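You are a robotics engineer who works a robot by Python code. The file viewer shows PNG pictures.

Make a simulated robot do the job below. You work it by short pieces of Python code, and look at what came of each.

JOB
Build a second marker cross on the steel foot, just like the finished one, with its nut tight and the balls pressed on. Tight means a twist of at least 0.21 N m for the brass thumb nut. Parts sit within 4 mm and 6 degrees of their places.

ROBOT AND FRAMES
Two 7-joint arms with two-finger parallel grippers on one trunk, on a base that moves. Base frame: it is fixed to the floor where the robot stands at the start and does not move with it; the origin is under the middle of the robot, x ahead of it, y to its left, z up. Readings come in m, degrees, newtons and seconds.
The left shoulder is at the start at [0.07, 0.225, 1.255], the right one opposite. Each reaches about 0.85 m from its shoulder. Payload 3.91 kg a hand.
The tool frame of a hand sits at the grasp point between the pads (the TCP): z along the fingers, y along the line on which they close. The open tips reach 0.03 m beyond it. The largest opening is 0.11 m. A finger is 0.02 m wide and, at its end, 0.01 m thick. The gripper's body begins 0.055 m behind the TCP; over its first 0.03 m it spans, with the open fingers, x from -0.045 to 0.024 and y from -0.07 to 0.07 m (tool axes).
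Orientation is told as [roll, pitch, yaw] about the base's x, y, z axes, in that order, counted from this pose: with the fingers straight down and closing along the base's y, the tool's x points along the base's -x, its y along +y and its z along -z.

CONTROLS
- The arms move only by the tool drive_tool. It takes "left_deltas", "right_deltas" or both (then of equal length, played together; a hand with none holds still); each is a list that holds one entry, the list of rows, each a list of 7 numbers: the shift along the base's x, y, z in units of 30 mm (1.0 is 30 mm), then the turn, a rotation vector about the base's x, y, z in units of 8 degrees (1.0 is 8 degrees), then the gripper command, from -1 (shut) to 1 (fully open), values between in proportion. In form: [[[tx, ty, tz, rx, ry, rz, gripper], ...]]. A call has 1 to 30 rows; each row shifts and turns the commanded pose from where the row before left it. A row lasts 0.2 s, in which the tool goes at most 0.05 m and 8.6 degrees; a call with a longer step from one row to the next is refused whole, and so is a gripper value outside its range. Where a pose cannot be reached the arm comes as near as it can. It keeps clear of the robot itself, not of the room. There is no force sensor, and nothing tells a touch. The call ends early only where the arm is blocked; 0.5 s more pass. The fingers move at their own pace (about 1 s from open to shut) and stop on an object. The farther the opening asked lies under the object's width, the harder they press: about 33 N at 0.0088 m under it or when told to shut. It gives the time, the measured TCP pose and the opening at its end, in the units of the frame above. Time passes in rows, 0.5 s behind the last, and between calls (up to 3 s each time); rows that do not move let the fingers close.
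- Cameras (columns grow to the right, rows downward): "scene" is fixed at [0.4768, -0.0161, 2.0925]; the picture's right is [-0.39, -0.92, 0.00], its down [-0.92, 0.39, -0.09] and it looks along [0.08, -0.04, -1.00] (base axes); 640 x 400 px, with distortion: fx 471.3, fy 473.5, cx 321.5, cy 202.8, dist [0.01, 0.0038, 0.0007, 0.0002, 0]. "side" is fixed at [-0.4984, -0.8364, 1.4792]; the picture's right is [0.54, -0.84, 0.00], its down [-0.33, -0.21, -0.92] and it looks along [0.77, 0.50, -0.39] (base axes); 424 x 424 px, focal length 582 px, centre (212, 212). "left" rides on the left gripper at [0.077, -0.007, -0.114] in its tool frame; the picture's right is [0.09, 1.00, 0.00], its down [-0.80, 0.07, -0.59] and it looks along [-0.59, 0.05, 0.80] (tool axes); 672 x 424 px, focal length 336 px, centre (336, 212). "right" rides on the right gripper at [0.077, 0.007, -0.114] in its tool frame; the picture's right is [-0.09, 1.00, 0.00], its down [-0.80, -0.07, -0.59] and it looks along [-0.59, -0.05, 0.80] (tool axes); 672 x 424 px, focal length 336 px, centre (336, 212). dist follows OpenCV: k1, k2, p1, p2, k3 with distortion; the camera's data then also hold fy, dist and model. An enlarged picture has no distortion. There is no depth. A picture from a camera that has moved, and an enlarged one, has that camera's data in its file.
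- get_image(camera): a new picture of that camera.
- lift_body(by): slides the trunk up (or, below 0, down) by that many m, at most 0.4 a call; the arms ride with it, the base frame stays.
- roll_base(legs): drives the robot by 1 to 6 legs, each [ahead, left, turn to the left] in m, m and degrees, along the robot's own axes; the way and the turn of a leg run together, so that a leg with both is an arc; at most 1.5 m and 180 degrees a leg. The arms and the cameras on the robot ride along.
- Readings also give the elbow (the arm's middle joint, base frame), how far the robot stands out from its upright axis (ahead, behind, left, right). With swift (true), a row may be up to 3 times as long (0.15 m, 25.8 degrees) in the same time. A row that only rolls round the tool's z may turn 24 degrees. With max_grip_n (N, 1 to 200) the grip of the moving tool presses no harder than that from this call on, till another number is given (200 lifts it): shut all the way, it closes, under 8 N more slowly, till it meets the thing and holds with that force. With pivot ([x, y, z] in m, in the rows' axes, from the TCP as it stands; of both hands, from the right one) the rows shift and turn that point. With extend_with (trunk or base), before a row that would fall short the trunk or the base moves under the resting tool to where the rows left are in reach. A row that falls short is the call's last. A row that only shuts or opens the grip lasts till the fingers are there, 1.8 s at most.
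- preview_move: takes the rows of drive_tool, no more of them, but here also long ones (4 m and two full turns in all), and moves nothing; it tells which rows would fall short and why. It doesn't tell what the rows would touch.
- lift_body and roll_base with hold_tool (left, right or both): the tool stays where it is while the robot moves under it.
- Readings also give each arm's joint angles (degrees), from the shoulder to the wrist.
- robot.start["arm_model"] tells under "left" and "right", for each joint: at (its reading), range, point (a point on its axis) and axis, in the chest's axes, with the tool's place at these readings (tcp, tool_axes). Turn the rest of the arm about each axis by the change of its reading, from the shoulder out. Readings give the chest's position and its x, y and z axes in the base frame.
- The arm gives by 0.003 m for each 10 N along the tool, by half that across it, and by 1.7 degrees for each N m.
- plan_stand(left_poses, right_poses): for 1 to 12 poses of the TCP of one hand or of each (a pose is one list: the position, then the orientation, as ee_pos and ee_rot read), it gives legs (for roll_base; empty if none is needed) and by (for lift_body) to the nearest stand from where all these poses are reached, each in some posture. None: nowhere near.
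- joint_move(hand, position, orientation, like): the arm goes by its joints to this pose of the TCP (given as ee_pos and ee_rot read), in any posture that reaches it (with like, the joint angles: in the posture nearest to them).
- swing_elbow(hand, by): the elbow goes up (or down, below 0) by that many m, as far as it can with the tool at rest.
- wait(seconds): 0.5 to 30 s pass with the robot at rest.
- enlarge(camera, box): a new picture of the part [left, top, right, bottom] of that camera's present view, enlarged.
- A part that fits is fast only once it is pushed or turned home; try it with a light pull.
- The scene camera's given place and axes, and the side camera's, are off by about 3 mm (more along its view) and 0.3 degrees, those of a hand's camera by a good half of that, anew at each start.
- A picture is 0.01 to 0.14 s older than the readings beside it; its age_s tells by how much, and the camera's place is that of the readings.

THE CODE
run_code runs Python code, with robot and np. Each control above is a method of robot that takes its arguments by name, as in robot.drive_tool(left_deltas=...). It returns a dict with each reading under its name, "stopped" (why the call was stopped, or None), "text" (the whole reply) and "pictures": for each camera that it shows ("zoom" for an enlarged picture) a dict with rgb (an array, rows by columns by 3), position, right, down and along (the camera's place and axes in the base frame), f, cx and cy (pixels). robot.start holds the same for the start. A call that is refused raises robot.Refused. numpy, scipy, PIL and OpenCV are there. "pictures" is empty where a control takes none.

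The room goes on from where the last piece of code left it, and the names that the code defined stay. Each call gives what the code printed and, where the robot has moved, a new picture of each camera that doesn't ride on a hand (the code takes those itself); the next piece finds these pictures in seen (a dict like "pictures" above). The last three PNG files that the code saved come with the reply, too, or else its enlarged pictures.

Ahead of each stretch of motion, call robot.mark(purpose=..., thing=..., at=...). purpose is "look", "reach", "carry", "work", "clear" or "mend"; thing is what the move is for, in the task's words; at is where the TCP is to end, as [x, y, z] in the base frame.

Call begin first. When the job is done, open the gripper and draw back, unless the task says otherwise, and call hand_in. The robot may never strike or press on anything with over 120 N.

Request:
begin()

```text
The code runs in /workdir/runs/start0.
time_s: 0.0
left_ee_pos: [0.5098, -0.0391, 1.2005]
left_ee_rot: [0.0, 0.0, 0.0]
left_gripper_width: 0.1099
left_joint angles: [131.5, -5.5, -115.4, 65.4, -83.6, 49.1, 154.1]
left_elbow: [0.2979, 0.1798, 1.4439]
right_ee_pos: [0.3544, -0.5167, 1.1508]
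right_ee_rot: [0.1, 0.1, 0.0]
right_gripper_width: 0.1098
right_joint angles: [9.0, 128.7, -13.9, 103.0, -77.6, 36.4, 99.2]
right_elbow: [0.0625, -0.4603, 1.4392]
trunk travel left (down, up): [-0.75, 0.19]
robot x, y, heading: [-0.0015, -0.0026, -0.1]
stands out: [0.562, 0.265, 0.282, 0.587]
chest position: [0.0053, -0.0025, 1.2547]
chest axes: [[1.0, 0.0, -0.0035], [0.0, 1.0, 0.0024], [0.0035, -0.0024, 1.0]]
at 0 s; pictures: scene, side
```

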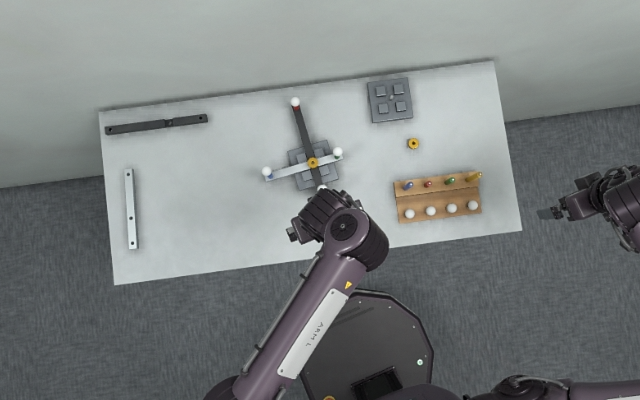

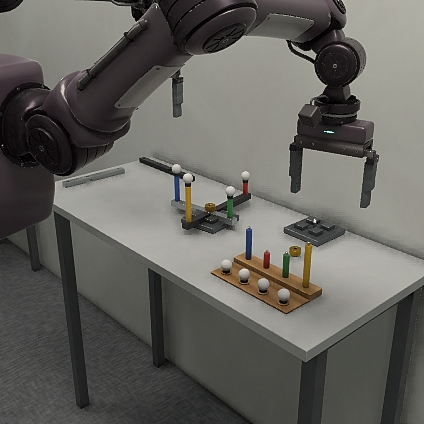

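```python
from PIL import Image
import cv2
print(robot.start.keys())
print(robot.start['text'])
print(robot.start['arm_model'])
for k,v in robot.start['pictures'].items():
    print(k,{a:b for a,b in v.items() if a!='rgb'})
def enl(cam,box,name):
    r=robot.enlarge(camera=cam,box=box)
    p=r['pictures']['zoom']
    Image.fromarray(p['rgb']).save(name)
    print(name,p['rgb'].shape,{a:b for a,b in p.items() if a!='rgb'})
    return p
z1=enl('scene',[250,85,360,205],'a.png')
z2=enl('scene',[355,65,495,235],'b.png')
z3=enl('scene',[90,95,230,265],'c.png')
```

```text
dict_keys(['stopped', 'text', 'time_s', 'left_ee_pos', 'left_ee_rot', 'left_gripper_width', 'left_joint angles', 'left_elbow', 'right_ee_pos', 'right_ee_rot', 'right_gripper_width', 'right_joint angles', 'right_elbow', 'trunk travel left (down, up)', 'robot x, y, heading', 'stands out', 'chest position', 'chest axes', 'pictures', 'arm_model'])
time_s: 0.0
left_ee_pos: [0.5098, -0.0391, 1.2005]
left_ee_rot: [0.0, 0.0, 0.0]
left_gripper_width: 0.1099
left_joint angles: [131.5, -5.5, -115.4, 65.4, -83.6, 49.1, 154.1]
left_elbow: [0.2979, 0.1798, 1.4439]
right_ee_pos: [0.3544, -0.5167, 1.1508]
right_ee_rot: [0.1, 0.1, 0.0]
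right_gripper_width: 0.1098
right_joint angles: [9.0, 128.7, -13.9, 103.0, -77.6, 36.4, 99.2]
right_elbow: [0.0625, -0.4603, 1.4392]
trunk travel left (down, up): [-0.75, 0.19]
robot x, y, heading: [-0.0015, -0.0026, -0.1]
stands out: [0.562, 0.265, 0.282, 0.587]
chest position: [0.0053, -0.0025, 1.2547]
chest axes: [[1.0, 0.0, -0.0035], [0.0, 1.0, 0.0024], [0.0035, -0.0024, 1.0]]
{'left': {'at': [131.46, -5.53, -115.38, 65.37, -83.64, 49.09, 154.08], 'range': [[-66.0, 170.0], [-23.0, 147.0], [-147.0, 147.0], [2.0, 144.0], [-84.0, 84.0], [-115.0, 115.0], [-172.0, 172.0]], 'point': [[0.0656, 0.158, 0.0], [0.0657, 0.228, -0.0001], [0.1326, 0.2195, 0.0594], [0.2931, 0.1816, 0.1909], [0.4501, -0.0571, 0.1873], [0.5014, -0.0325, 0.1384], [0.5018, -0.0327, 0.0834]], 'axis': [[0.0, -1.0, 0.0024], [-0.6647, 0.0018, 0.7471], [-0.7436, 0.0947, -0.6619], [0.6314, 0.4251, -0.6485], [-0.5843, -0.2891, -0.7583], [-0.4367, 0.8996, -0.0064], [-0.0064, 0.0041, 1.0]], 'slides': [False, False, False, False, False, False, False], 'tcp': [0.5026, -0.0333, -0.0516], 'tool_axes': [[-1.0, 0.0003, -0.0064], [0.0004, 1.0, -0.0041], [0.0064, -0.0041, -1.0]]}, 'right': {'at': [9.0, 128.74, -13.86, 102.98, -77.61, 36.42, 99.17], 'range': [[-66.0, 170.0], [-23.0, 147.0], [-147.0, 147.0], [2.0, 144.0], [-84.0, 84.0], [-115.0, 115.0], [-172.0, 172.0]], 'point': [[0.0656, -0.152, 0.0008], [0.0656, -0.222, 0.001], [0.0566, -0.292, 0.0567], [0.0554, -0.4585, 0.1863], [0.3388, -0.4662, 0.1505], [0.3462, -0.5104, 0.0904], [0.3464, -0.5106, 0.0354]], 'axis': [[0.0, -1.0, 0.0024], [-0.9872, -0.0004, -0.1598], [-0.1, -0.7785, 0.6197], [0.1155, 0.6095, 0.7843], [0.1245, -0.7923, 0.5973], [0.9873, 0.1587, 0.0047], [0.0054, -0.0038, -1.0]], 'slides': [False, False, False, False, False, False, False], 'tcp': [0.3472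, -0.5111, -0.0996], 'tool_axes': [[-1.0, 0.0006, -0.0054], [0.0006, 1.0, -0.0038], [0.0054, -0.0038, -1.0]]}}
scene {'position': array([ 0.4768, -0.0161,  2.0925]), 'right': array([-0.3938, -0.9192,  0.    ]), 'down': array([-0.9155,  0.3923, -0.0895]), 'along': array([ 0.0823, -0.0353, -0.996 ]), 'f': 471.3, 'cx': 321.5, 'cy': 202.8, 'fy': 473.5, 'dist': array([0.01  , 0.0038, 0.0007, 0.0002, 0.    ]), 'model': 'radial', 'age_s': 0.081}
right {'position': array([ 0.278 , -0.5094,  1.265 ]), 'right': array([8.740e-02, 9.962e-01, 6.000e-04]), 'down': array([ 0.8019, -0.0707,  0.5934]), 'along': array([ 0.5911, -0.0513, -0.805 ]), 'f': 335.9, 'cx': 336.0, 'cy': 212.0, 'age_s': 0.108}
left {'position': array([ 0.435 , -0.0468,  1.3141]), 'right': array([-0.0865,  0.9963,  0.0011]), 'down': array([0.8019, 0.0689, 0.5936]), 'along': array([ 0.5912,  0.0522, -0.8048]), 'f': 335.9, 'cx': 336.0, 'cy': 212.0, 'age_s': 0.087}
side {'position': array([-0.4984, -0.8364,  1.4792]), 'right': array([ 0.5397, -0.8419,  0.    ]), 'down': array([-0.33  , -0.2115, -0.92  ]), 'along': array([ 0.7745,  0.4965, -0.3919]), 'f': 582.5, 'cx': 212.0, 'cy': 212.0, 'age_s': 0.107}
a.png (397, 640, 3) {'position': array([ 0.4768, -0.0161,  2.0925]), 'right': array([-0.3938, -0.9192,  0.    ]), 'down': array([-0.9155,  0.3923, -0.0895]), 'along': array([ 0.0823, -0.0353, -0.996 ]), 'f': 1566.0, 'cx': 374.8, 'cy': 389.3, 'age_s': 0.081}
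b.png (397, 640, 3) {'position': array([ 0.4768, -0.0161,  2.0925]), 'right': array([-0.3938, -0.9192,  0.    ]), 'down': array([-0.9155,  0.3923, -0.0895]), 'along': array([ 0.0823, -0.0353, -0.996 ]), 'f': 1105.8, 'cx': 77.4, 'cy': 321.5, 'age_s': 0.081}
c.png (397, 640, 3) {'position': array([ 0.4768, -0.0161,  2.0925]), 'right': array([-0.3938, -0.9192,  0.    ]), 'down': array([-0.9155,  0.3923, -0.0895]), 'along': array([ 0.0823, -0.0353, -0.996 ]), 'f': 1105.8, 'cx': 698.2, 'cy': 251.5, 'age_s': 0.081}
at 0 s; pictures: a.png, b.png, c.png
```

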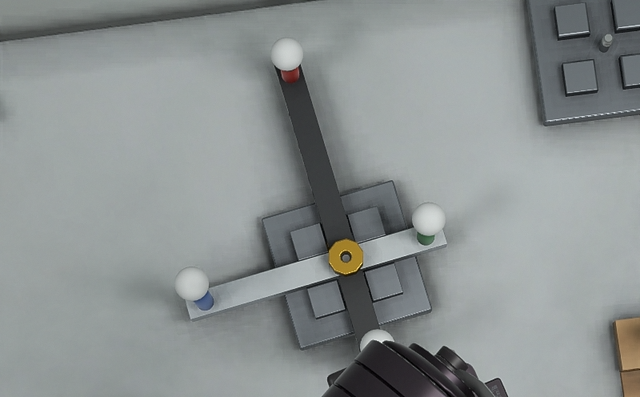

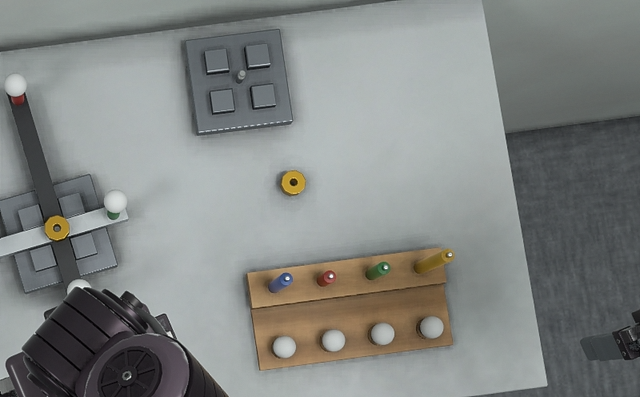

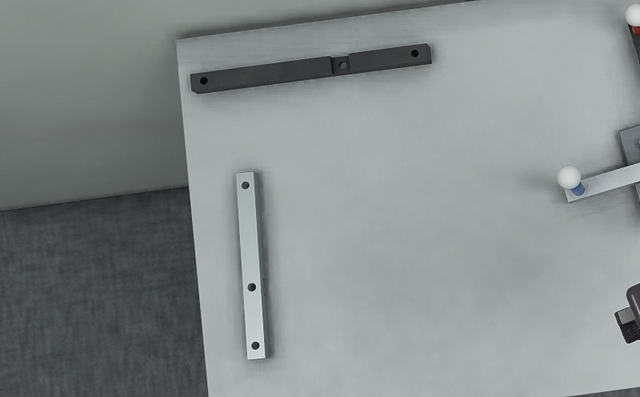

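```python
z4=enl('side',[160,155,265,240],'a.png')
z5=enl('side',[200,205,350,320],'b.png')
z6=enl('side',[55,140,195,200],'c.png')
```

```text
a.png (424, 424, 3) {'position': array([-0.4984, -0.8364,  1.4792]), 'right': array([ 0.5397, -0.8419,  0.    ]), 'down': array([-0.33  , -0.2115, -0.92  ]), 'along': array([ 0.7745,  0.4965, -0.3919]), 'f': 2352.1, 'cx': 210.0, 'cy': 270.6, 'age_s': 0.107}
b.png (424, 424, 3) {'position': array([-0.4984, -0.8364,  1.4792]), 'right': array([ 0.5397, -0.8419,  0.    ]), 'down': array([-0.33  , -0.2115, -0.92  ]), 'along': array([ 0.7745,  0.4965, -0.3919]), 'f': 1646.4, 'cx': 33.9, 'cy': 69.3, 'age_s': 0.107}
c.png (424, 424, 3) {'position': array([-0.4984, -0.8364,  1.4792]), 'right': array([ 0.5397, -0.8419,  0.    ]), 'down': array([-0.33  , -0.2115, -0.92  ]), 'along': array([ 0.7745,  0.4965, -0.3919]), 'f': 1764.0, 'cx': 475.5, 'cy': 339.2, 'age_s': 0.107}
at 0 s; pictures: a.png, b.png, c.png
```

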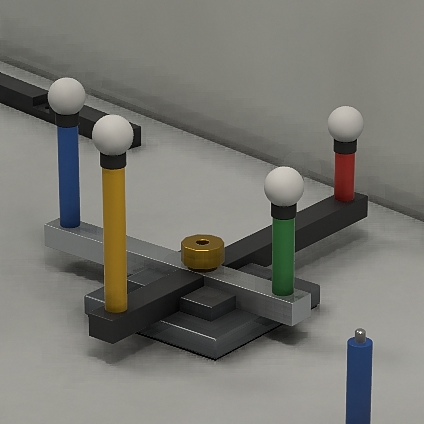

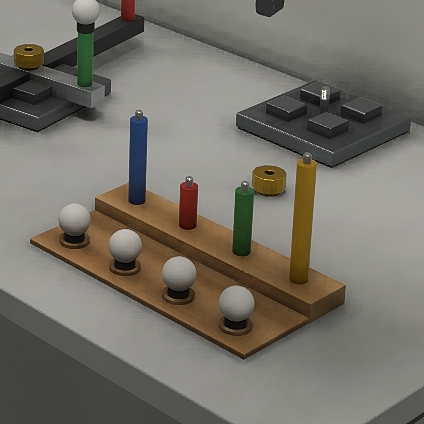

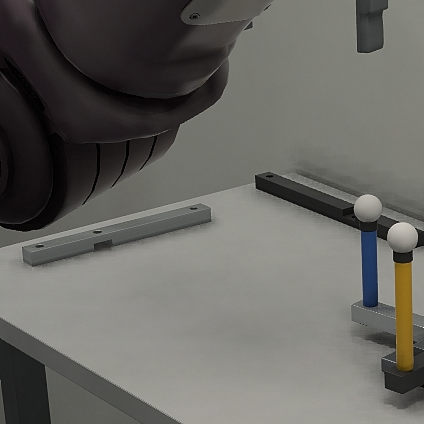

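```python
def shot(cam,name):
    r=robot.get_image(camera=cam); p=r['pictures'][cam]
    Image.fromarray(p['rgb']).save(name); return p
L0=shot('left','a.png'); R0=shot('right','b.png')
```

```text
at 0 s; pictures: a.png, b.png
```

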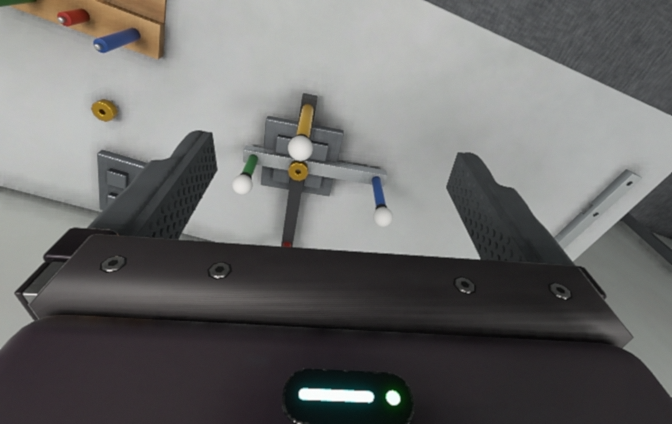

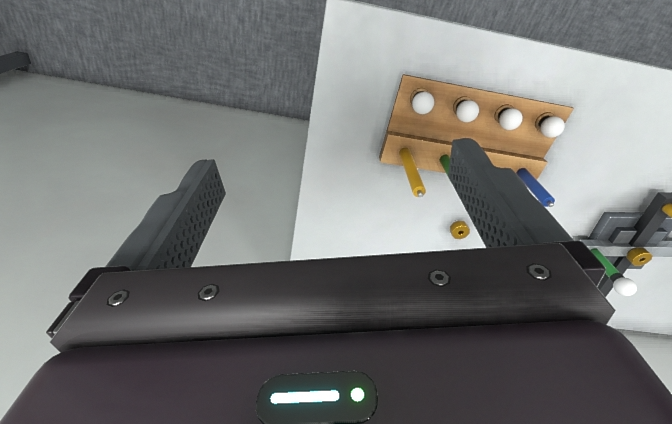

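```python
import pickle
def ray(p,u,v):
    if 'dist' in p and p.get('dist') is not None and np.any(np.array(p['dist'])!=0):
        K=np.array([[p['f'],0,p['cx']],[0,p.get('fy',p['f']),p['cy']],[0,0,1]])
        x,y=cv2.undistortPoints(np.array([[[u,v]]],float),K,np.array(p['dist']))[0,0]
    else:
        x=(u-p['cx'])/p['f']; y=(v-p['cy'])/p['f']
    d=np.array(p['right'])*x+np.array(p['down'])*y+np.array(p['along'])
    return np.array(p['position'],float),d/np.linalg.norm(d)
def onz(p,u,v,z):
    o,d=ray(p,u,v); return o+d*(z-o[2])/d[2]
def tri(*obs):
    A=np.zeros((3,3));b=np.zeros(3);rs=[]
    for p,u,v in obs:
        o,d=ray(p,u,v);M=np.eye(3)-np.outer(d,d);A+=M;b+=M@o;rs.append((o,M))
    X=np.linalg.solve(A,b)
    return X,[round(float(np.linalg.norm(M@(X-o)))*1000,1) for o,M in rs]
def proj(p,X):
    d=np.array(X)-p['position']; z=d@p['along']
    return np.array([p['cx']+p['f']*(d@p['right'])/z,p['cy']+p['f']*(d@p['down'])/z])
def enl(cam,box,name=None,q=True):
    r=robot.enlarge(camera=cam,box=[int(round(b)) for b in box])
    p=r['pictures']['zoom']
    if name: Image.fromarray(p['rgb']).save(name)
    if not q: print(name,p['rgb'].shape,p['f'],p['cx'],p['cy'])
    return p
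np.set_printoptions(precision=4,suppress=True,linewidth=150)
zl1=enl('left',[215,85,415,250],'a.png',False)
zs1=enl('scene',[340,70,447,137],'b.png',False)
zd1=enl('side',[280,195,350,265],'c.png',False)
```

```text
a.png (424, 672, 3) 863.1 390.0 326.4
b.png (397, 640, 3) 2803.8 -108.0 786.2
c.png (424, 424, 3) 3528.1 -411.9 103.0
at 0 s; pictures: a.png, b.png, c.png
```

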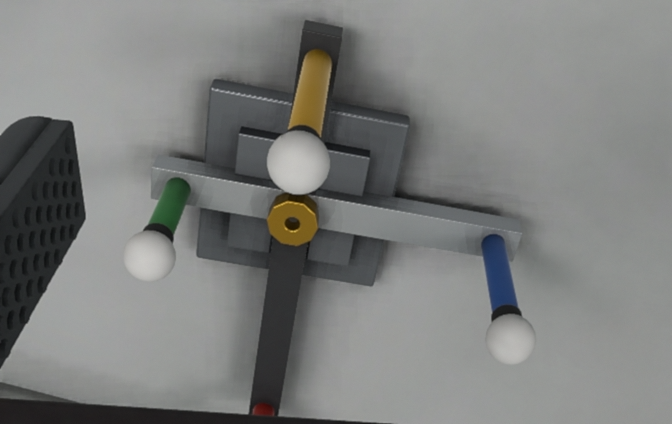

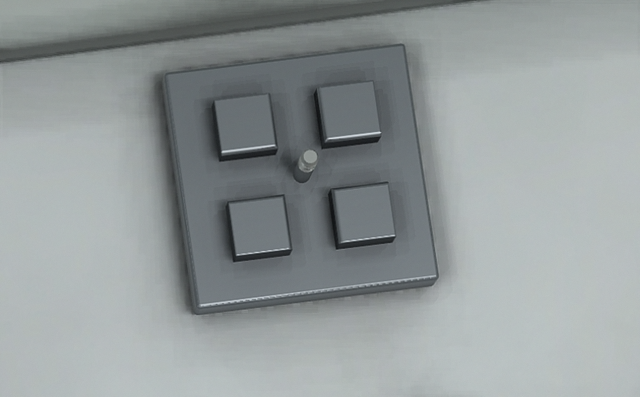

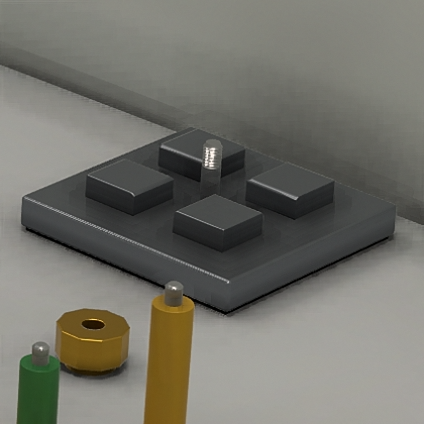

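```python
zb1=enl('scene',[100,90,215,162],'a.png',False)
zb2=enl('scene',[75,162,215,252],'b.png',False)
zb3=enl('side',[58,142,130,214],'c.png',False)
```

```text
a.png (397, 640, 3) 2611.8 1227.2 621.8
b.png (397, 640, 3) 2089.4 1100.8 180.0
c.png (424, 424, 3) 3430.1 906.9 412.2
at 0 s; pictures: a.png, b.png, c.png
```

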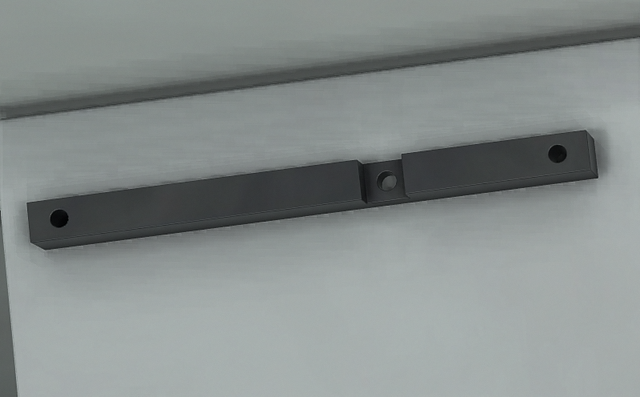

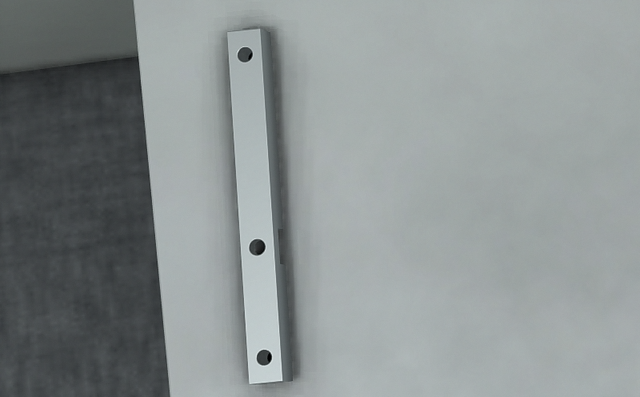

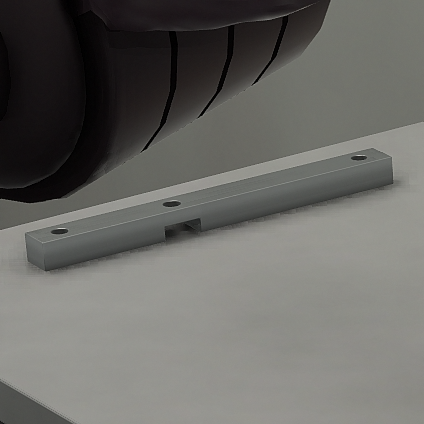

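```python
zr1=enl('scene',[385,160,495,229],'a.png',False)
zr2=enl('right',[370,65,600,245],'b.png',False)
zr3=enl('side',[208,208,328,318],'c.png',False)
```

```text
a.png (397, 640, 3) 2723.7 -364.1 246.0
b.png (424, 672, 3) 791.1 -15.0 346.3
c.png (424, 424, 3) 2058.0 14.1 31.8
at 0 s; pictures: a.png, b.png, c.png
```

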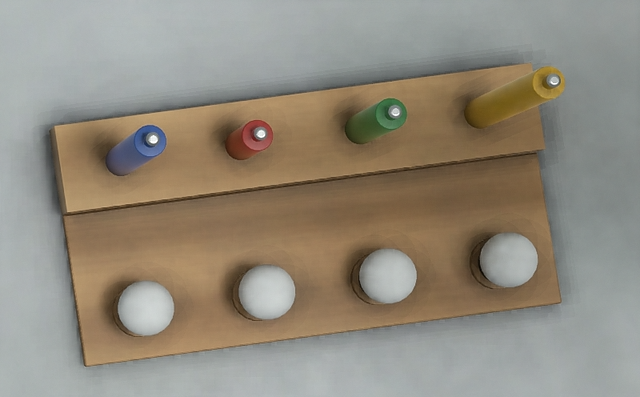

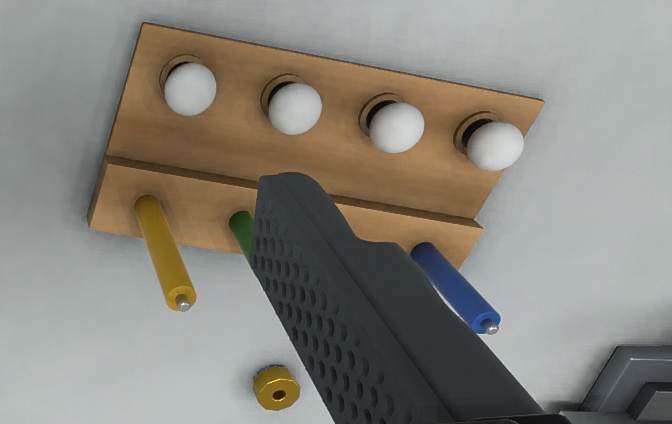

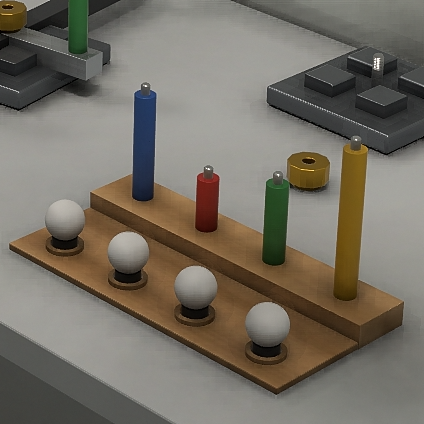

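```python
zc1=enl('scene',[250,130,357,197],'a.png',False)
zc2=enl('side',[165,175,235,245],'b.png',False)
zc3=enl('side',[190,165,260,235],'c.png',False)
```

```text
a.png (397, 640, 3) 2803.8 427.1 431.3
b.png (424, 424, 3) 3528.1 284.7 224.1
c.png (424, 424, 3) 3528.1 133.3 284.7
at 0 s; pictures: a.png, b.png, c.png
```

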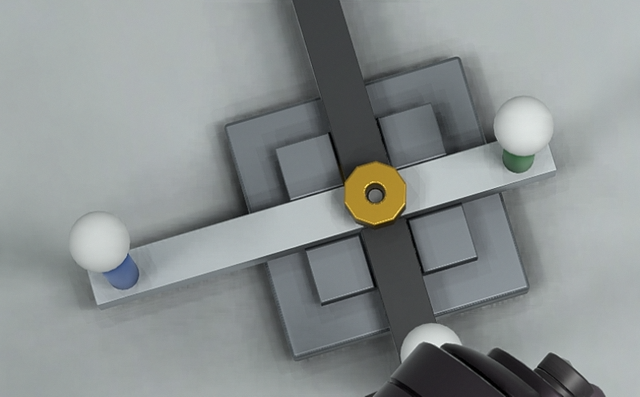

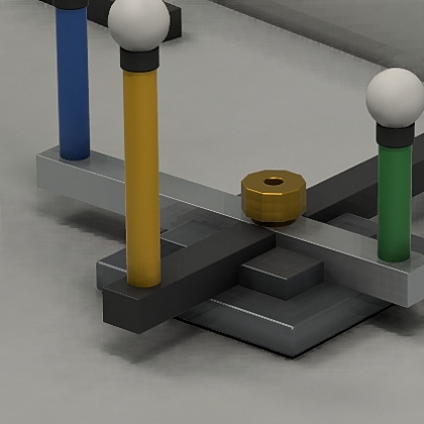

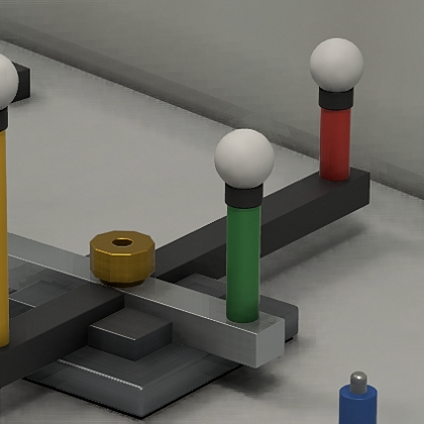

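```python
def T(n,*o):
    X,e=tri(*o); print(n,X,e); return X
T('foot near-right',(zs1,438,276),(zd1,230,283))
T('foot near-left',(zs1,197,306),(zd1,22,197))
T('foot far-right',(zs1,404,44),(zd1,396,205))
T('stud top',(zs1,309,157),(zd1,212,142))
T('blk nr corner',(zs1,394,234),(zd1,222,227))
T('nut top',(z2,293,182),(zd1,93,324),(zr2,279,395))
T('pin blue',(zr1,152,139),(zr2,492,329),(zr3,145.5,85))
T('pin red',(zr1,260,133),(zr3,208,168))
T('pin green',(zr1,395,111),(zr3,278,174))
T('pin yellow',(zr1,553,80),(zr2,184,305),(zr3,356,139))
T('ball1',(zr1,146,307),(zr2,495,146),(zr3,65,219))
T('ball2',(zr1,267,291),(zr2,397,127),(zr3,128,253))
T('ball3',(zr1,388,275),(zr2,295,109),(zr3,196,287))
T('ball4',(zr1,509,259),(zr2,190,89),(zr3,267,324))
T('rack corner nr',(zr1,562,302),(zr2,143,22),(zr3,276,389))
T('rack corner nl',(zr1,85,365),(zr2,544,100),(zr3,10,245))
T('ref nut',(zc1,376,193),(zc2,273.5,181),(zl1,292,224))
T('ref green',(zc1,524,125),(zc3,244,158),(zl1,150,256))
T('ref blue',(zc1,99,241),(z4,66.5,96),(zl1,511,338))
T('ref red',(z1,287,54),(zc3,336,65))
T('ref yellow',(z4,112.5,134),(zl1,298,162))
T('silver h1',(zb2,245,54),(zb3,359,157))
T('silver hc',(zb2,257,247),(zb3,171.5,203.5))
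T('silver h2',(zb2,264,357),(zb3,59.5,231))
T('black far hole',(zb1,59,218),(z6,268,176))
```

```text
foot near-right [ 0.6922 -0.3734  0.8685] [0.4, 0.4]
foot near-left [ 0.7216 -0.2686  0.8687] [0.1, 0.1]
foot far-right [ 0.7949 -0.4027  0.8697] [0.6, 0.6]
stud top [ 0.758  -0.3353  0.8959] [0.4, 0.4]
blk nr corner [ 0.7149 -0.3596  0.8805] [0.2, 0.2]
nut top [ 0.6271 -0.3452  0.8686] [1.0, 1.6, 2.0]
pin blue [ 0.5268 -0.2767  0.9449] [0.7, 2.2, 1.9]
pin red [ 0.5127 -0.3289  0.9093] [0.2, 0.2]
pin green [ 0.4981 -0.3821  0.9261] [0.3, 0.3]
pin yellow [ 0.4827 -0.4359  0.968 ] [1.2, 1.8, 1.5]
ball1 [ 0.4614 -0.2588  0.8752] [1.0, 2.2, 1.7]
ball2 [ 0.4466 -0.3117  0.8746] [0.9, 1.9, 1.3]
ball3 [ 0.4321 -0.365   0.8751] [1.0, 1.8, 1.3]
ball4 [ 0.4172 -0.418   0.8752] [1.2, 1.9, 1.3]
rack corner nr [ 0.3887 -0.4386  0.8552] [1.4, 2.1, 1.2]
rack corner nl [ 0.4478 -0.2269  0.8537] [1.1, 2.4, 1.7]
ref nut [ 0.6758 -0.0786  0.9029] [2.4, 1.1, 2.8]
ref green [ 0.6686 -0.1429  0.9567] [2.4, 1.2, 3.0]
ref blue [0.689  0.0359 0.9763] [2.7, 1.8, 3.1]
ref red [ 0.8303 -0.0953  0.9413] [0.8, 0.8]
ref yellow [ 0.5877 -0.0701  1.0022] [0.7, 0.7]
silver h1 [0.8435 0.3775 0.871 ] [2.6, 2.6]
silver hc [0.7345 0.4126 0.8698] [2.7, 2.7]
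silver h2 [0.6729 0.4323 0.8693] [2.8, 2.8]
black far hole [0.9715 0.3782 0.8721] [3.6, 3.6]
at 0 s; pictures: none, as the robot has not moved
```

```python
S0=robot.start['pictures']['scene']; D0=robot.start['pictures']['side']
zt=0.853
cs=[onz(S0,*uv,zt) for uv in [(98,111),(494,61),(522,231),(114,285)]]
for c in cs: print(c)
ws=[onz(S0,*uv,0.0) for uv in [(0,187),(104,175),(503,123),(640,107)]]
for w in ws: print('wall',w)
e=cs[0]-cs[1]; e/=np.linalg.norm(e); n=np.array([e[1],-e[0],0]); print(e,n,np.degrees(np.arctan2(n[1],n[0])))
print([c@n for c in cs],[w@n for w in ws], np.array([0.758,-0.3353,0])@n, np.array([0.6758,-0.0786,0])@n)
print([c@e for c in cs],np.array([0.758,-0.3353,0])@e, np.array([0.6758,-0.0786,0])@e)
a=enl('scene',[440,40,640,165],'a.png'); b=enl('side',[264,160,424,320],'b.png'); c=enl('scene',[0,90,160,200],'c.png')
```

```text
[1.0415 0.3938 0.853 ]
[ 0.7482 -0.6405  0.853 ]
[ 0.3046 -0.514   0.853 ]
[0.5955 0.5186 0.853 ]
wall [1.2782 1.1966 0.    ]
wall [1.1473 0.7548 0.    ]
wall [ 0.6582 -0.986   0.    ]
wall [ 0.4816 -1.582   0.    ]
[0.2728 0.9621 0.    ] [ 0.9621 -0.2728  0.    ] -15.830942644731813
[np.float64(0.8945411520890972), np.float64(0.8945411520890973), np.float64(0.43322762361900674), np.float64(0.4314572349174742)] [np.float64(0.9032599792948584), np.float64(0.897843224354738), np.float64(0.9022540517672065), np.float64(0.8948534574954553)] 0.8207194635459782 0.6716095205745625
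[np.float64(0.6629912880236049), np.float64(-0.41211464576175155), np.float64(-0.4113753480319089), np.float64(0.6613512511898911)] -0.1158000524904956 0.10873937591142477
at 0 s; pictures: a.png, b.png, c.png
```

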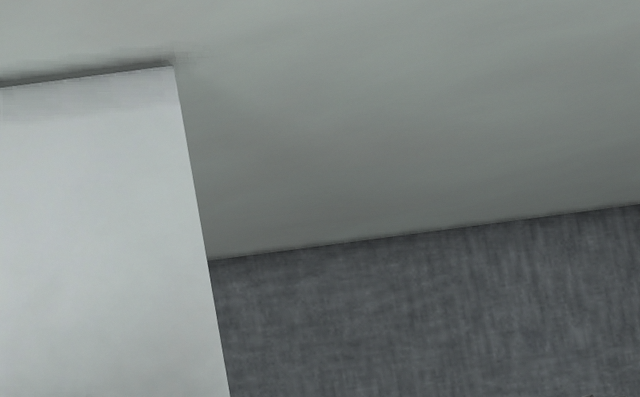

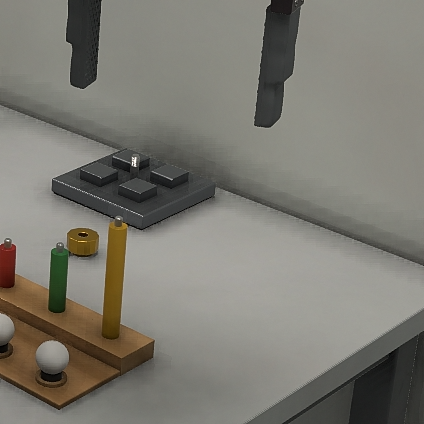

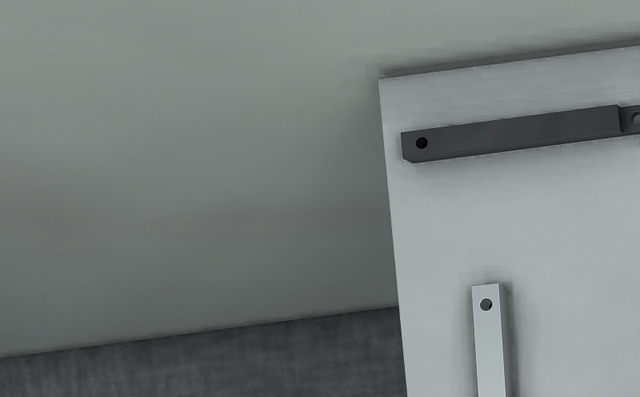

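```python
def ne(X): return np.array([X@n,X@e,X[2]])
for p,uv,z in [(a,(208,261),0),(a,(640,205),0),(c,(0,358),0),(c,(398,306),0),(a,(0,87),zt),(a,(175,66),zt),(c,(379,79),zt),(c,(640,45),zt)]:
    print(z,ne(onz(p,*uv,z)))
for uv in [(59,218),(557,153),(27,202),(31,241),(587,130),(591,170)]:
    X=onz(zb1,*uv,0.869); print('black',X,ne(X))
X=onz(zb1,387,180,0.861); print('black c',X,ne(X))
for uv in [(245,54),(257,247),(264,357),(227,31),(260,29),(249,383),(282,381)]:
    X=onz(zb2,*uv,0.869); print('silver',X,ne(X))
g1=enl('side',[260,0,424,215],'a.png'); g2=enl('scene',[520,150,640,260],'b.png'); g3=enl('scene',[270,170,450,400],'c.png')
```

```text
0 [ 0.9049 -0.7754  0.    ]
0 [ 0.9064 -1.3979  0.    ]
0 [0.897  1.5317 0.    ]
0 [0.8987 1.0402 0.    ]
0.853 [ 0.8961 -0.262   0.853 ]
0.853 [ 0.8952 -0.4122  0.853 ]
0.853 [0.892 0.662 0.853]
0.853 [0.8929 0.4679 0.853 ]
black [0.9751 0.3765 0.869 ] [0.8354 0.6282 0.869 ]
black [0.9109 0.1464 0.869 ] [0.8364 0.3893 0.869 ]
black [0.9883 0.3878 0.869 ] [0.8451 0.6427 0.869 ]
black [0.9699 0.3928 0.869 ] [0.8259 0.6425 0.869 ]
black [0.9157 0.129  0.869 ] [0.8457 0.3739 0.869 ]
black [0.8968 0.1346 0.869 ] [0.8261 0.3741 0.869 ]
black c [0.9336 0.2275 0.861 ] [0.8361 0.4736 0.861 ]
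silver [0.8459 0.3761 0.869 ] [0.7112 0.5926 0.869 ]
silver [0.7364 0.4108 0.869 ] [0.5965 0.5961 0.869 ]
silver [0.6749 0.4302 0.869 ] [0.5319 0.598  0.869 ]
silver [0.8629 0.3809 0.869 ] [0.7262 0.6019 0.869 ]
silver [0.8563 0.3626 0.869 ] [0.7249 0.5824 0.869 ]
silver [0.6642 0.4437 0.869 ] [0.518 0.608 0.869]
silver [0.6577 0.4256 0.869 ] [0.5167 0.5889 0.869 ]
at 0 s; pictures: a.png, b.png, c.png
```

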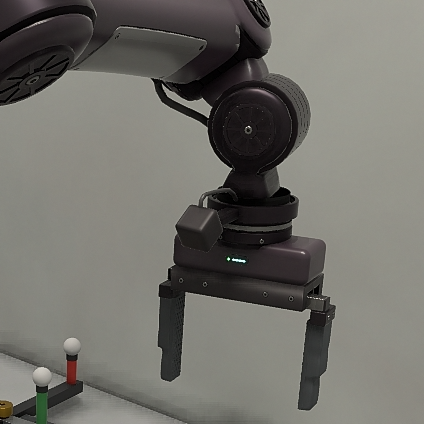

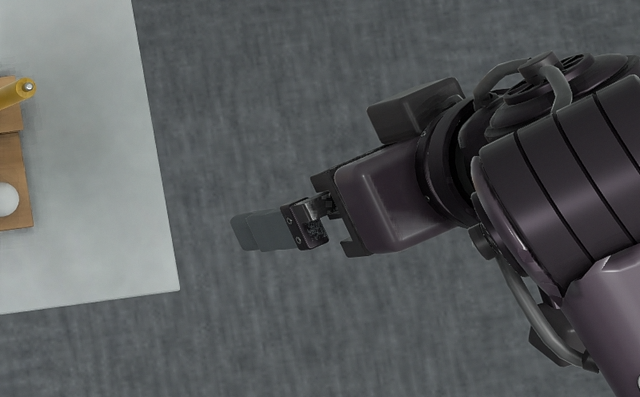

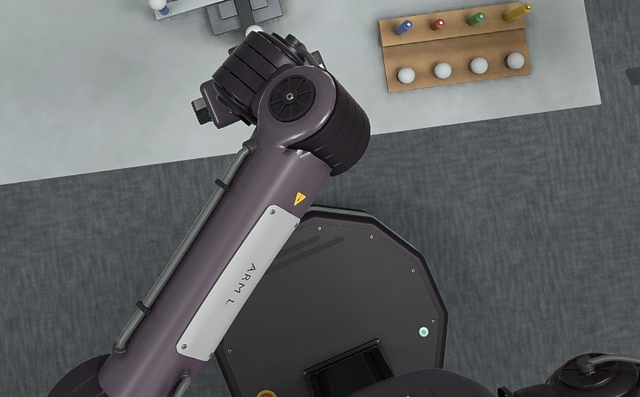

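```python
from scipy.spatial.transform import Rotation as Rot
from scipy.optimize import least_squares
TH=-15.8
N=np.array([np.cos(np.radians(TH)),np.sin(np.radians(TH)),0]); E=np.array([-N[1],N[0],0]); Z=np.array([0,0,1.])
def W(n_,e_,z_): return n_*N+e_*E+z_*Z
def ne(X): X=np.array(X); return np.array([X@N,X@E,X[2]])
R00=np.diag([-1.,1,-1])
def Rm(rpy): return Rot.from_euler('xyz',rpy,degrees=True).as_matrix()@R00
def rpy(R): return Rot.from_matrix(R@R00.T).as_euler('xyz',degrees=True)
AM=robot.start['arm_model']
def fk(h,q):
    m=AM[h]; R=np.eye(3); t=np.zeros(3); pts=[];axs=[]
    for i in range(7):
        p=np.array(m['point'][i]);a=np.array(m['axis'][i]);a=a/np.linalg.norm(a)
        pts.append(R@p+t);axs.append(R@a)
        Ri=Rot.from_rotvec(a*np.radians(q[i]-m['at'][i])).as_matrix()
        t=R@(p-Ri@p)+t; R=R@Ri
    return R@np.array(m['tcp'])+t, R@np.array(m['tool_axes']).T, np.array(pts),np.array(axs)
def P(n_,e_,z_,yaw,pitch=0): return list(W(n_,e_,z_))+[0,pitch,yaw+TH]
LP=[P(.819,.524,.885,90),P(.776,-.06,.90,90),P(.776,-.06,.96,90),P(.646,.5946,.885,-2),P(.726,-.11,.90,180)]
RP=[P(.798,-.116,.90,0),P(.6975,-.161,.885,0),P(.776,-.11,.915,0),P(.582,-.288,.96,0),P(.515,-.12,.89,0),P(.515,-.288,.89,0),P(.841,-.11,.94,0),P(.776,.045,.93,0),P(.776,-.2,1.04,0)]
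for l,r in [(LP,RP),(LP,None),(None,RP)]:
    kw={}
    if l: kw['left_poses']=l
    if r: kw['right_poses']=r
    try:
        o=robot.plan_stand(**kw); print(o['text'])
    except Exception as ex: print(ex)
for uv in [(358,288),(400,300),(432,350),(300,360)]: print([onz(S0,*uv,z)[:2] for z in (0.2,0.3,0.4)])
```

```text
legs: [[0.375, -0.075, 0.0], [0.0, 0.0, -30.0]]
by: 0.1
legs: [[0.375, -0.15, 0.0]]
by: -0.1
legs: [[0.225, 0.0, 0.0]]
by: 0.0
[array([ 0.2659, -0.0832]), array([ 0.2771, -0.0797]), array([ 0.2882, -0.0761])]
[array([ 0.1579, -0.2172]), array([ 0.1748, -0.2066]), array([ 0.1916, -0.196 ])]
[array([-0.0662, -0.254 ]), array([-0.0375, -0.2414]), array([-0.0088, -0.2288])]
[array([0.102 , 0.2359]), array([0.1218, 0.2226]), array([0.1416, 0.2093])]
at 0 s; pictures: scene, side
```

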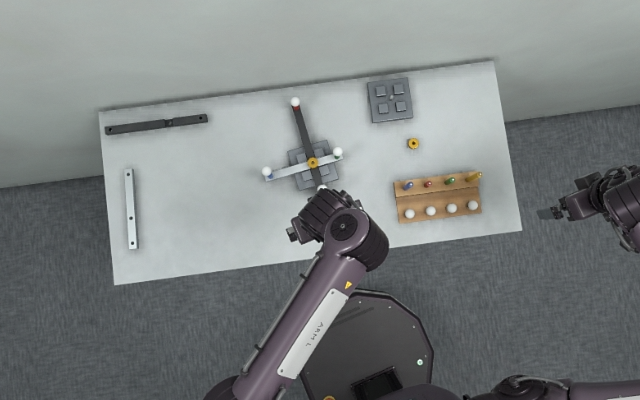

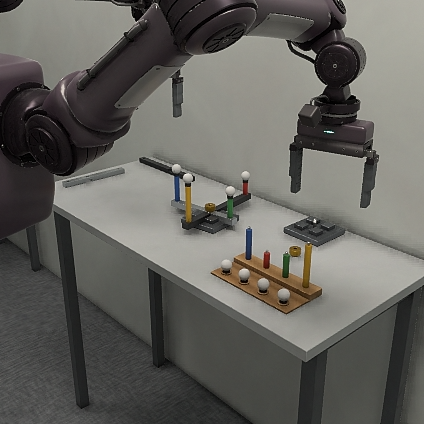

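```python
def fkf(h,q):
    m=AM[h]
    if '_P' not in m:
        m['_P']=np.array(m['point']); A=np.array(m['axis']); m['_A']=A/np.linalg.norm(A,axis=1)[:,None]
    R=np.eye(3); t=np.zeros(3); pts=np.zeros((7,3));axs=np.zeros((7,3))
    for i in range(7):
        p=m['_P'][i];a=m['_A'][i]; pts[i]=R@p+t;axs[i]=R@a
        th=np.radians(q[i]-m['at'][i]);K=np.array([[0,-a[2],a[1]],[a[2],0,-a[0]],[-a[1],a[0],0]])
        Ri=np.eye(3)+np.sin(th)*K+(1-np.cos(th))*K@K
        t=R@(p-Ri@p)+t; R=R@Ri
    return R@np.array(m['tcp'])+t, R@np.array(m['tool_axes']).T, pts,axs
def ik(h,p,R,q0,it=80,cen=0.02):
    rg=np.array(AM[h]['range']); q=np.array(q0,float); mid=rg.mean(1); half=(rg[:,1]-rg[:,0])/2
    for k in range(it):
        t,Rr,pts,axs=fkf(h,q)
        er=np.r_[p-t,0.2*cv2.Rodrigues(R@Rr.T)[0].ravel()]
        J=np.vstack([np.cross(axs,t-pts).T,0.2*axs.T])
        w=np.ones(7)
        for _ in range(3):
            Jw=J*w; Ji=Jw.T@np.linalg.inv(Jw@Jw.T+1e-4*np.eye(6))
            g=-((q-mid)/half)**5*cen*(k<it-15)*5
            dq=np.degrees(w*(Ji@er+(np.eye(7)-Ji@Jw)@g))
            bad=((q+dq<rg[:,0])|(q+dq>rg[:,1]))&(w>0)&((q<=rg[:,0]+1e-6)|(q>=rg[:,1]-1e-6))
            if not bad.any(): break
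            w[bad]=0
        dq*=min(1,15/max(1e-9,np.abs(dq).max()))
        q=np.clip(q+dq,rg[:,0],rg[:,1])
    t,Rr,pts,axs=fkf(h,q)
    return q,np.linalg.norm(p-t)+0.2*np.linalg.norm(cv2.Rodrigues(R@Rr.T)[0]),pts
def tochest(st,pose):
    n0,e0,hd,z0=st; Rb=Rot.from_euler('z',TH+hd,degrees=True).as_matrix(); o=W(n0,e0,z0)+Rb@[0.006,0,0]
    return Rb.T@(np.array(pose[:3])-o), Rb.T@Rm(pose[3:]), Rb,o
def chain(h,st,poses,q0=None,steps=6):
    q=np.array(AM[h]['at']) if q0 is None else q0
    out=[]
    for ps in poses:
        p,R,Rb,o=tochest(st,ps); t0,R0_,_,_=fkf(h,q)
        rv=Rot.from_matrix(R@R0_.T).as_rotvec()
        for s in np.linspace(0,1,steps+1)[1:]:
            q,er,pts=ik(h,t0+(p-t0)*s,Rot.from_rotvec(rv*s).as_matrix()@R0_,q,it=25 if s<1 else 60)
        print(h,ne(ps[:3]).round(3),round(ps[5]-TH),'err %.4f'%er,q.round(0),'elbow',ne(Rb@pts[3]+o).round(2),'j5',ne(Rb@pts[4]+o).round(2))
    return q
for st in [(0.27,0.03,0,1.255),(0.27,0.03,0,1.15)]:
    print(st); chain('left',st,LP[:4]+[P(.7,.2,1.05,90)]+LP[4:]); chain('right',st,RP)
```

```text
(0.27, 0.03, 0, 1.255)
left [0.819 0.524 0.885] 90 err 0.0000 [ 68.  49. -66.  40. -84. -15. 168.] elbow [0.54 0.47 1.18] j5 [0.81 0.54 1.15]
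left [ 0.776 -0.06   0.9  ] 90 err 0.0000 [  30.  -18.  -36.   70.   17. -105.  113.] elbow [0.5  0.15 1.02] j5 [ 0.71 -0.03  1.07]
left [ 0.776 -0.06   0.96 ] 90 err 0.0000 [  36.  -17.  -41.   73.   31. -114.  104.] elbow [0.52 0.16 1.04] j5 [ 0.71 -0.04  1.12]
left [0.646 0.595 0.885] -2 err 0.0000 [  13.   12.   49.   92.   -7. -109.  -46.] elbow [0.42 0.33 0.97] j5 [0.59 0.55 1.05]
left [0.7  0.2  1.05] 90 err 0.1119 [  -1.   -3.   -6.  132.   -7. -115.  102.] elbow [0.36 0.24 0.96] j5 [0.58 0.22 1.13]
left [ 0.726 -0.11   0.9  ] 180 err 0.0003 [  36.  -23.  -57.   60.   67. -110.  172.] elbow [0.51 0.12 1.04] j5 [ 0.66 -0.12  1.06]
right [ 0.798 -0.116  0.9  ] 0 err 0.0732 [-66. 147.  41. 101. -42.  11. 156.] elbow [ 0.58 -0.34  1.35] j5 [ 0.74 -0.17  1.18]
right [ 0.698 -0.161  0.885] 0 err 0.0066 [-66. 147.  36. 112. -45.   5. 161.] elbow [ 0.58 -0.35  1.35] j5 [ 0.69 -0.16  1.15]
right [ 0.776 -0.11   0.915] 0 err 0.0564 [-66. 147.  44. 104. -46.  11. 158.] elbow [ 0.58 -0.34  1.35] j5 [ 0.73 -0.15  1.19]
right [ 0.582 -0.288  0.96 ] 0 err 0.0000 [-22. 114.   4. 136. -61.   2. 142.] elbow [ 0.41 -0.47  1.36] j5 [ 0.58 -0.29  1.22]
right [ 0.515 -0.12   0.89 ] 0 err 0.0342 [-66. 141.  32. 142. -42. -16. 172.] elbow [ 0.57 -0.37  1.34] j5 [ 0.54 -0.16  1.15]
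right [ 0.515 -0.288  0.89 ] 0 err 0.0000 [-13. 101. -22. 139. -58. -17. 133.] elbow [ 0.37 -0.49  1.3 ] j5 [ 0.53 -0.3   1.15]
right [ 0.841 -0.11   0.94 ] 0 err 0.0000 [  94.   22. -108.   70.  -75.    9.  139.] elbow [ 0.63 -0.29  1.27] j5 [ 0.83 -0.1   1.2 ]
right [0.776 0.045 0.93 ] 0 err 0.0000 [  91.    5. -104.   73.  -77.    5.  158.] elbow [ 0.64 -0.2   1.26] j5 [0.77 0.05 1.19]
right [ 0.776 -0.2    1.04 ] 0 err 0.0000 [ 116.   42. -118.   97.  -78.   18.  142.] elbow [ 0.56 -0.38  1.35] j5 [ 0.76 -0.19  1.3 ]
(0.27, 0.03, 0, 1.15)
left [0.819 0.524 0.885] 90 err 0.0261 [  99.   48. -114.   44.  -84.   18.  172.] elbow [0.55 0.47 1.17] j5 [0.83 0.52 1.14]
left [ 0.776 -0.06   0.9  ] 90 err 0.1431 [  74.  -23.   18.    9.  -84. -104.  172.] elbow [0.61 0.15 1.09] j5 [0.88 0.04 1.04]
left [ 0.776 -0.06   0.96 ] 90 err 0.1559 [  84.  -23.   16.    2.  -84. -100.  172.] elbow [0.62 0.15 1.14] j5 [0.88 0.03 1.11]
left [0.646 0.595 0.885] -2 err 0.1491 [  78.   43. -147.    2.  -84.   71.   50.] elbow [0.56 0.45 1.09] j5 [0.76 0.65 1.05]
left [0.7  0.2  1.05] 90 err 0.3596 [  94.   -5. -147.    2.  -84.   78.  172.] elbow [0.64 0.22 1.16] j5 [0.92 0.2  1.19]
left [ 0.726 -0.11   0.9  ] 180 err 0.0649 [  42.  -23.  -54.   67.   64. -115.  172.] elbow [0.53 0.13 0.96] j5 [ 0.67 -0.11  1.03]
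right [ 0.798 -0.116  0.9  ] 0 err 0.0280 [-66. 147.  59.  96. -66.  17. 152.] elbow [ 0.58 -0.34  1.25] j5 [ 0.76 -0.13  1.16]
right [ 0.698 -0.161  0.885] 0 err 0.0000 [-54. 141.  45. 117. -60.  15. 161.] elbow [ 0.55 -0.37  1.28] j5 [ 0.68 -0.15  1.15]
right [ 0.776 -0.11   0.915] 0 err 0.0162 [-66. 147.  63.  99. -71.  17. 154.] elbow [ 0.58 -0.34  1.25] j5 [ 0.74 -0.12  1.18]
right [ 0.582 -0.288  0.96 ] 0 err 0.0000 [  3. 123.   1. 140. -66.  24. 144.] elbow [ 0.35 -0.44  1.32] j5 [ 0.56 -0.27  1.22]
right [ 0.515 -0.12   0.89 ] 0 err 0.0610 [-66. 126.  63. 144. -70.   9. 172.] elbow [ 0.52 -0.42  1.22] j5 [ 0.56 -0.15  1.15]
right [ 0.515 -0.288  0.89 ] 0 err 0.0242 [ 46.  99. -50. 144. -84.   5. 137.] elbow [ 0.33 -0.49  1.18] j5 [ 0.53 -0.3   1.15]
right [ 0.841 -0.11   0.94 ] 0 err 0.0501 [-66. 147.  64.  89. -69.  19. 147.] elbow [ 0.58 -0.34  1.25] j5 [ 0.78 -0.14  1.2 ]
right [0.776 0.045 0.93 ] 0 err 0.1289 [-66. 147.  68. 108. -56.  14. 169.] elbow [ 0.58 -0.34  1.25] j5 [ 0.7  -0.09  1.19]
right [ 0.776 -0.2    1.04 ] 0 err 0.0000 [-40. 147.  44.  96. -73.  39. 142.] elbow [ 0.52 -0.34  1.34] j5 [ 0.74 -0.17  1.29]
at 0 s; pictures: none, as the robot has not moved
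```

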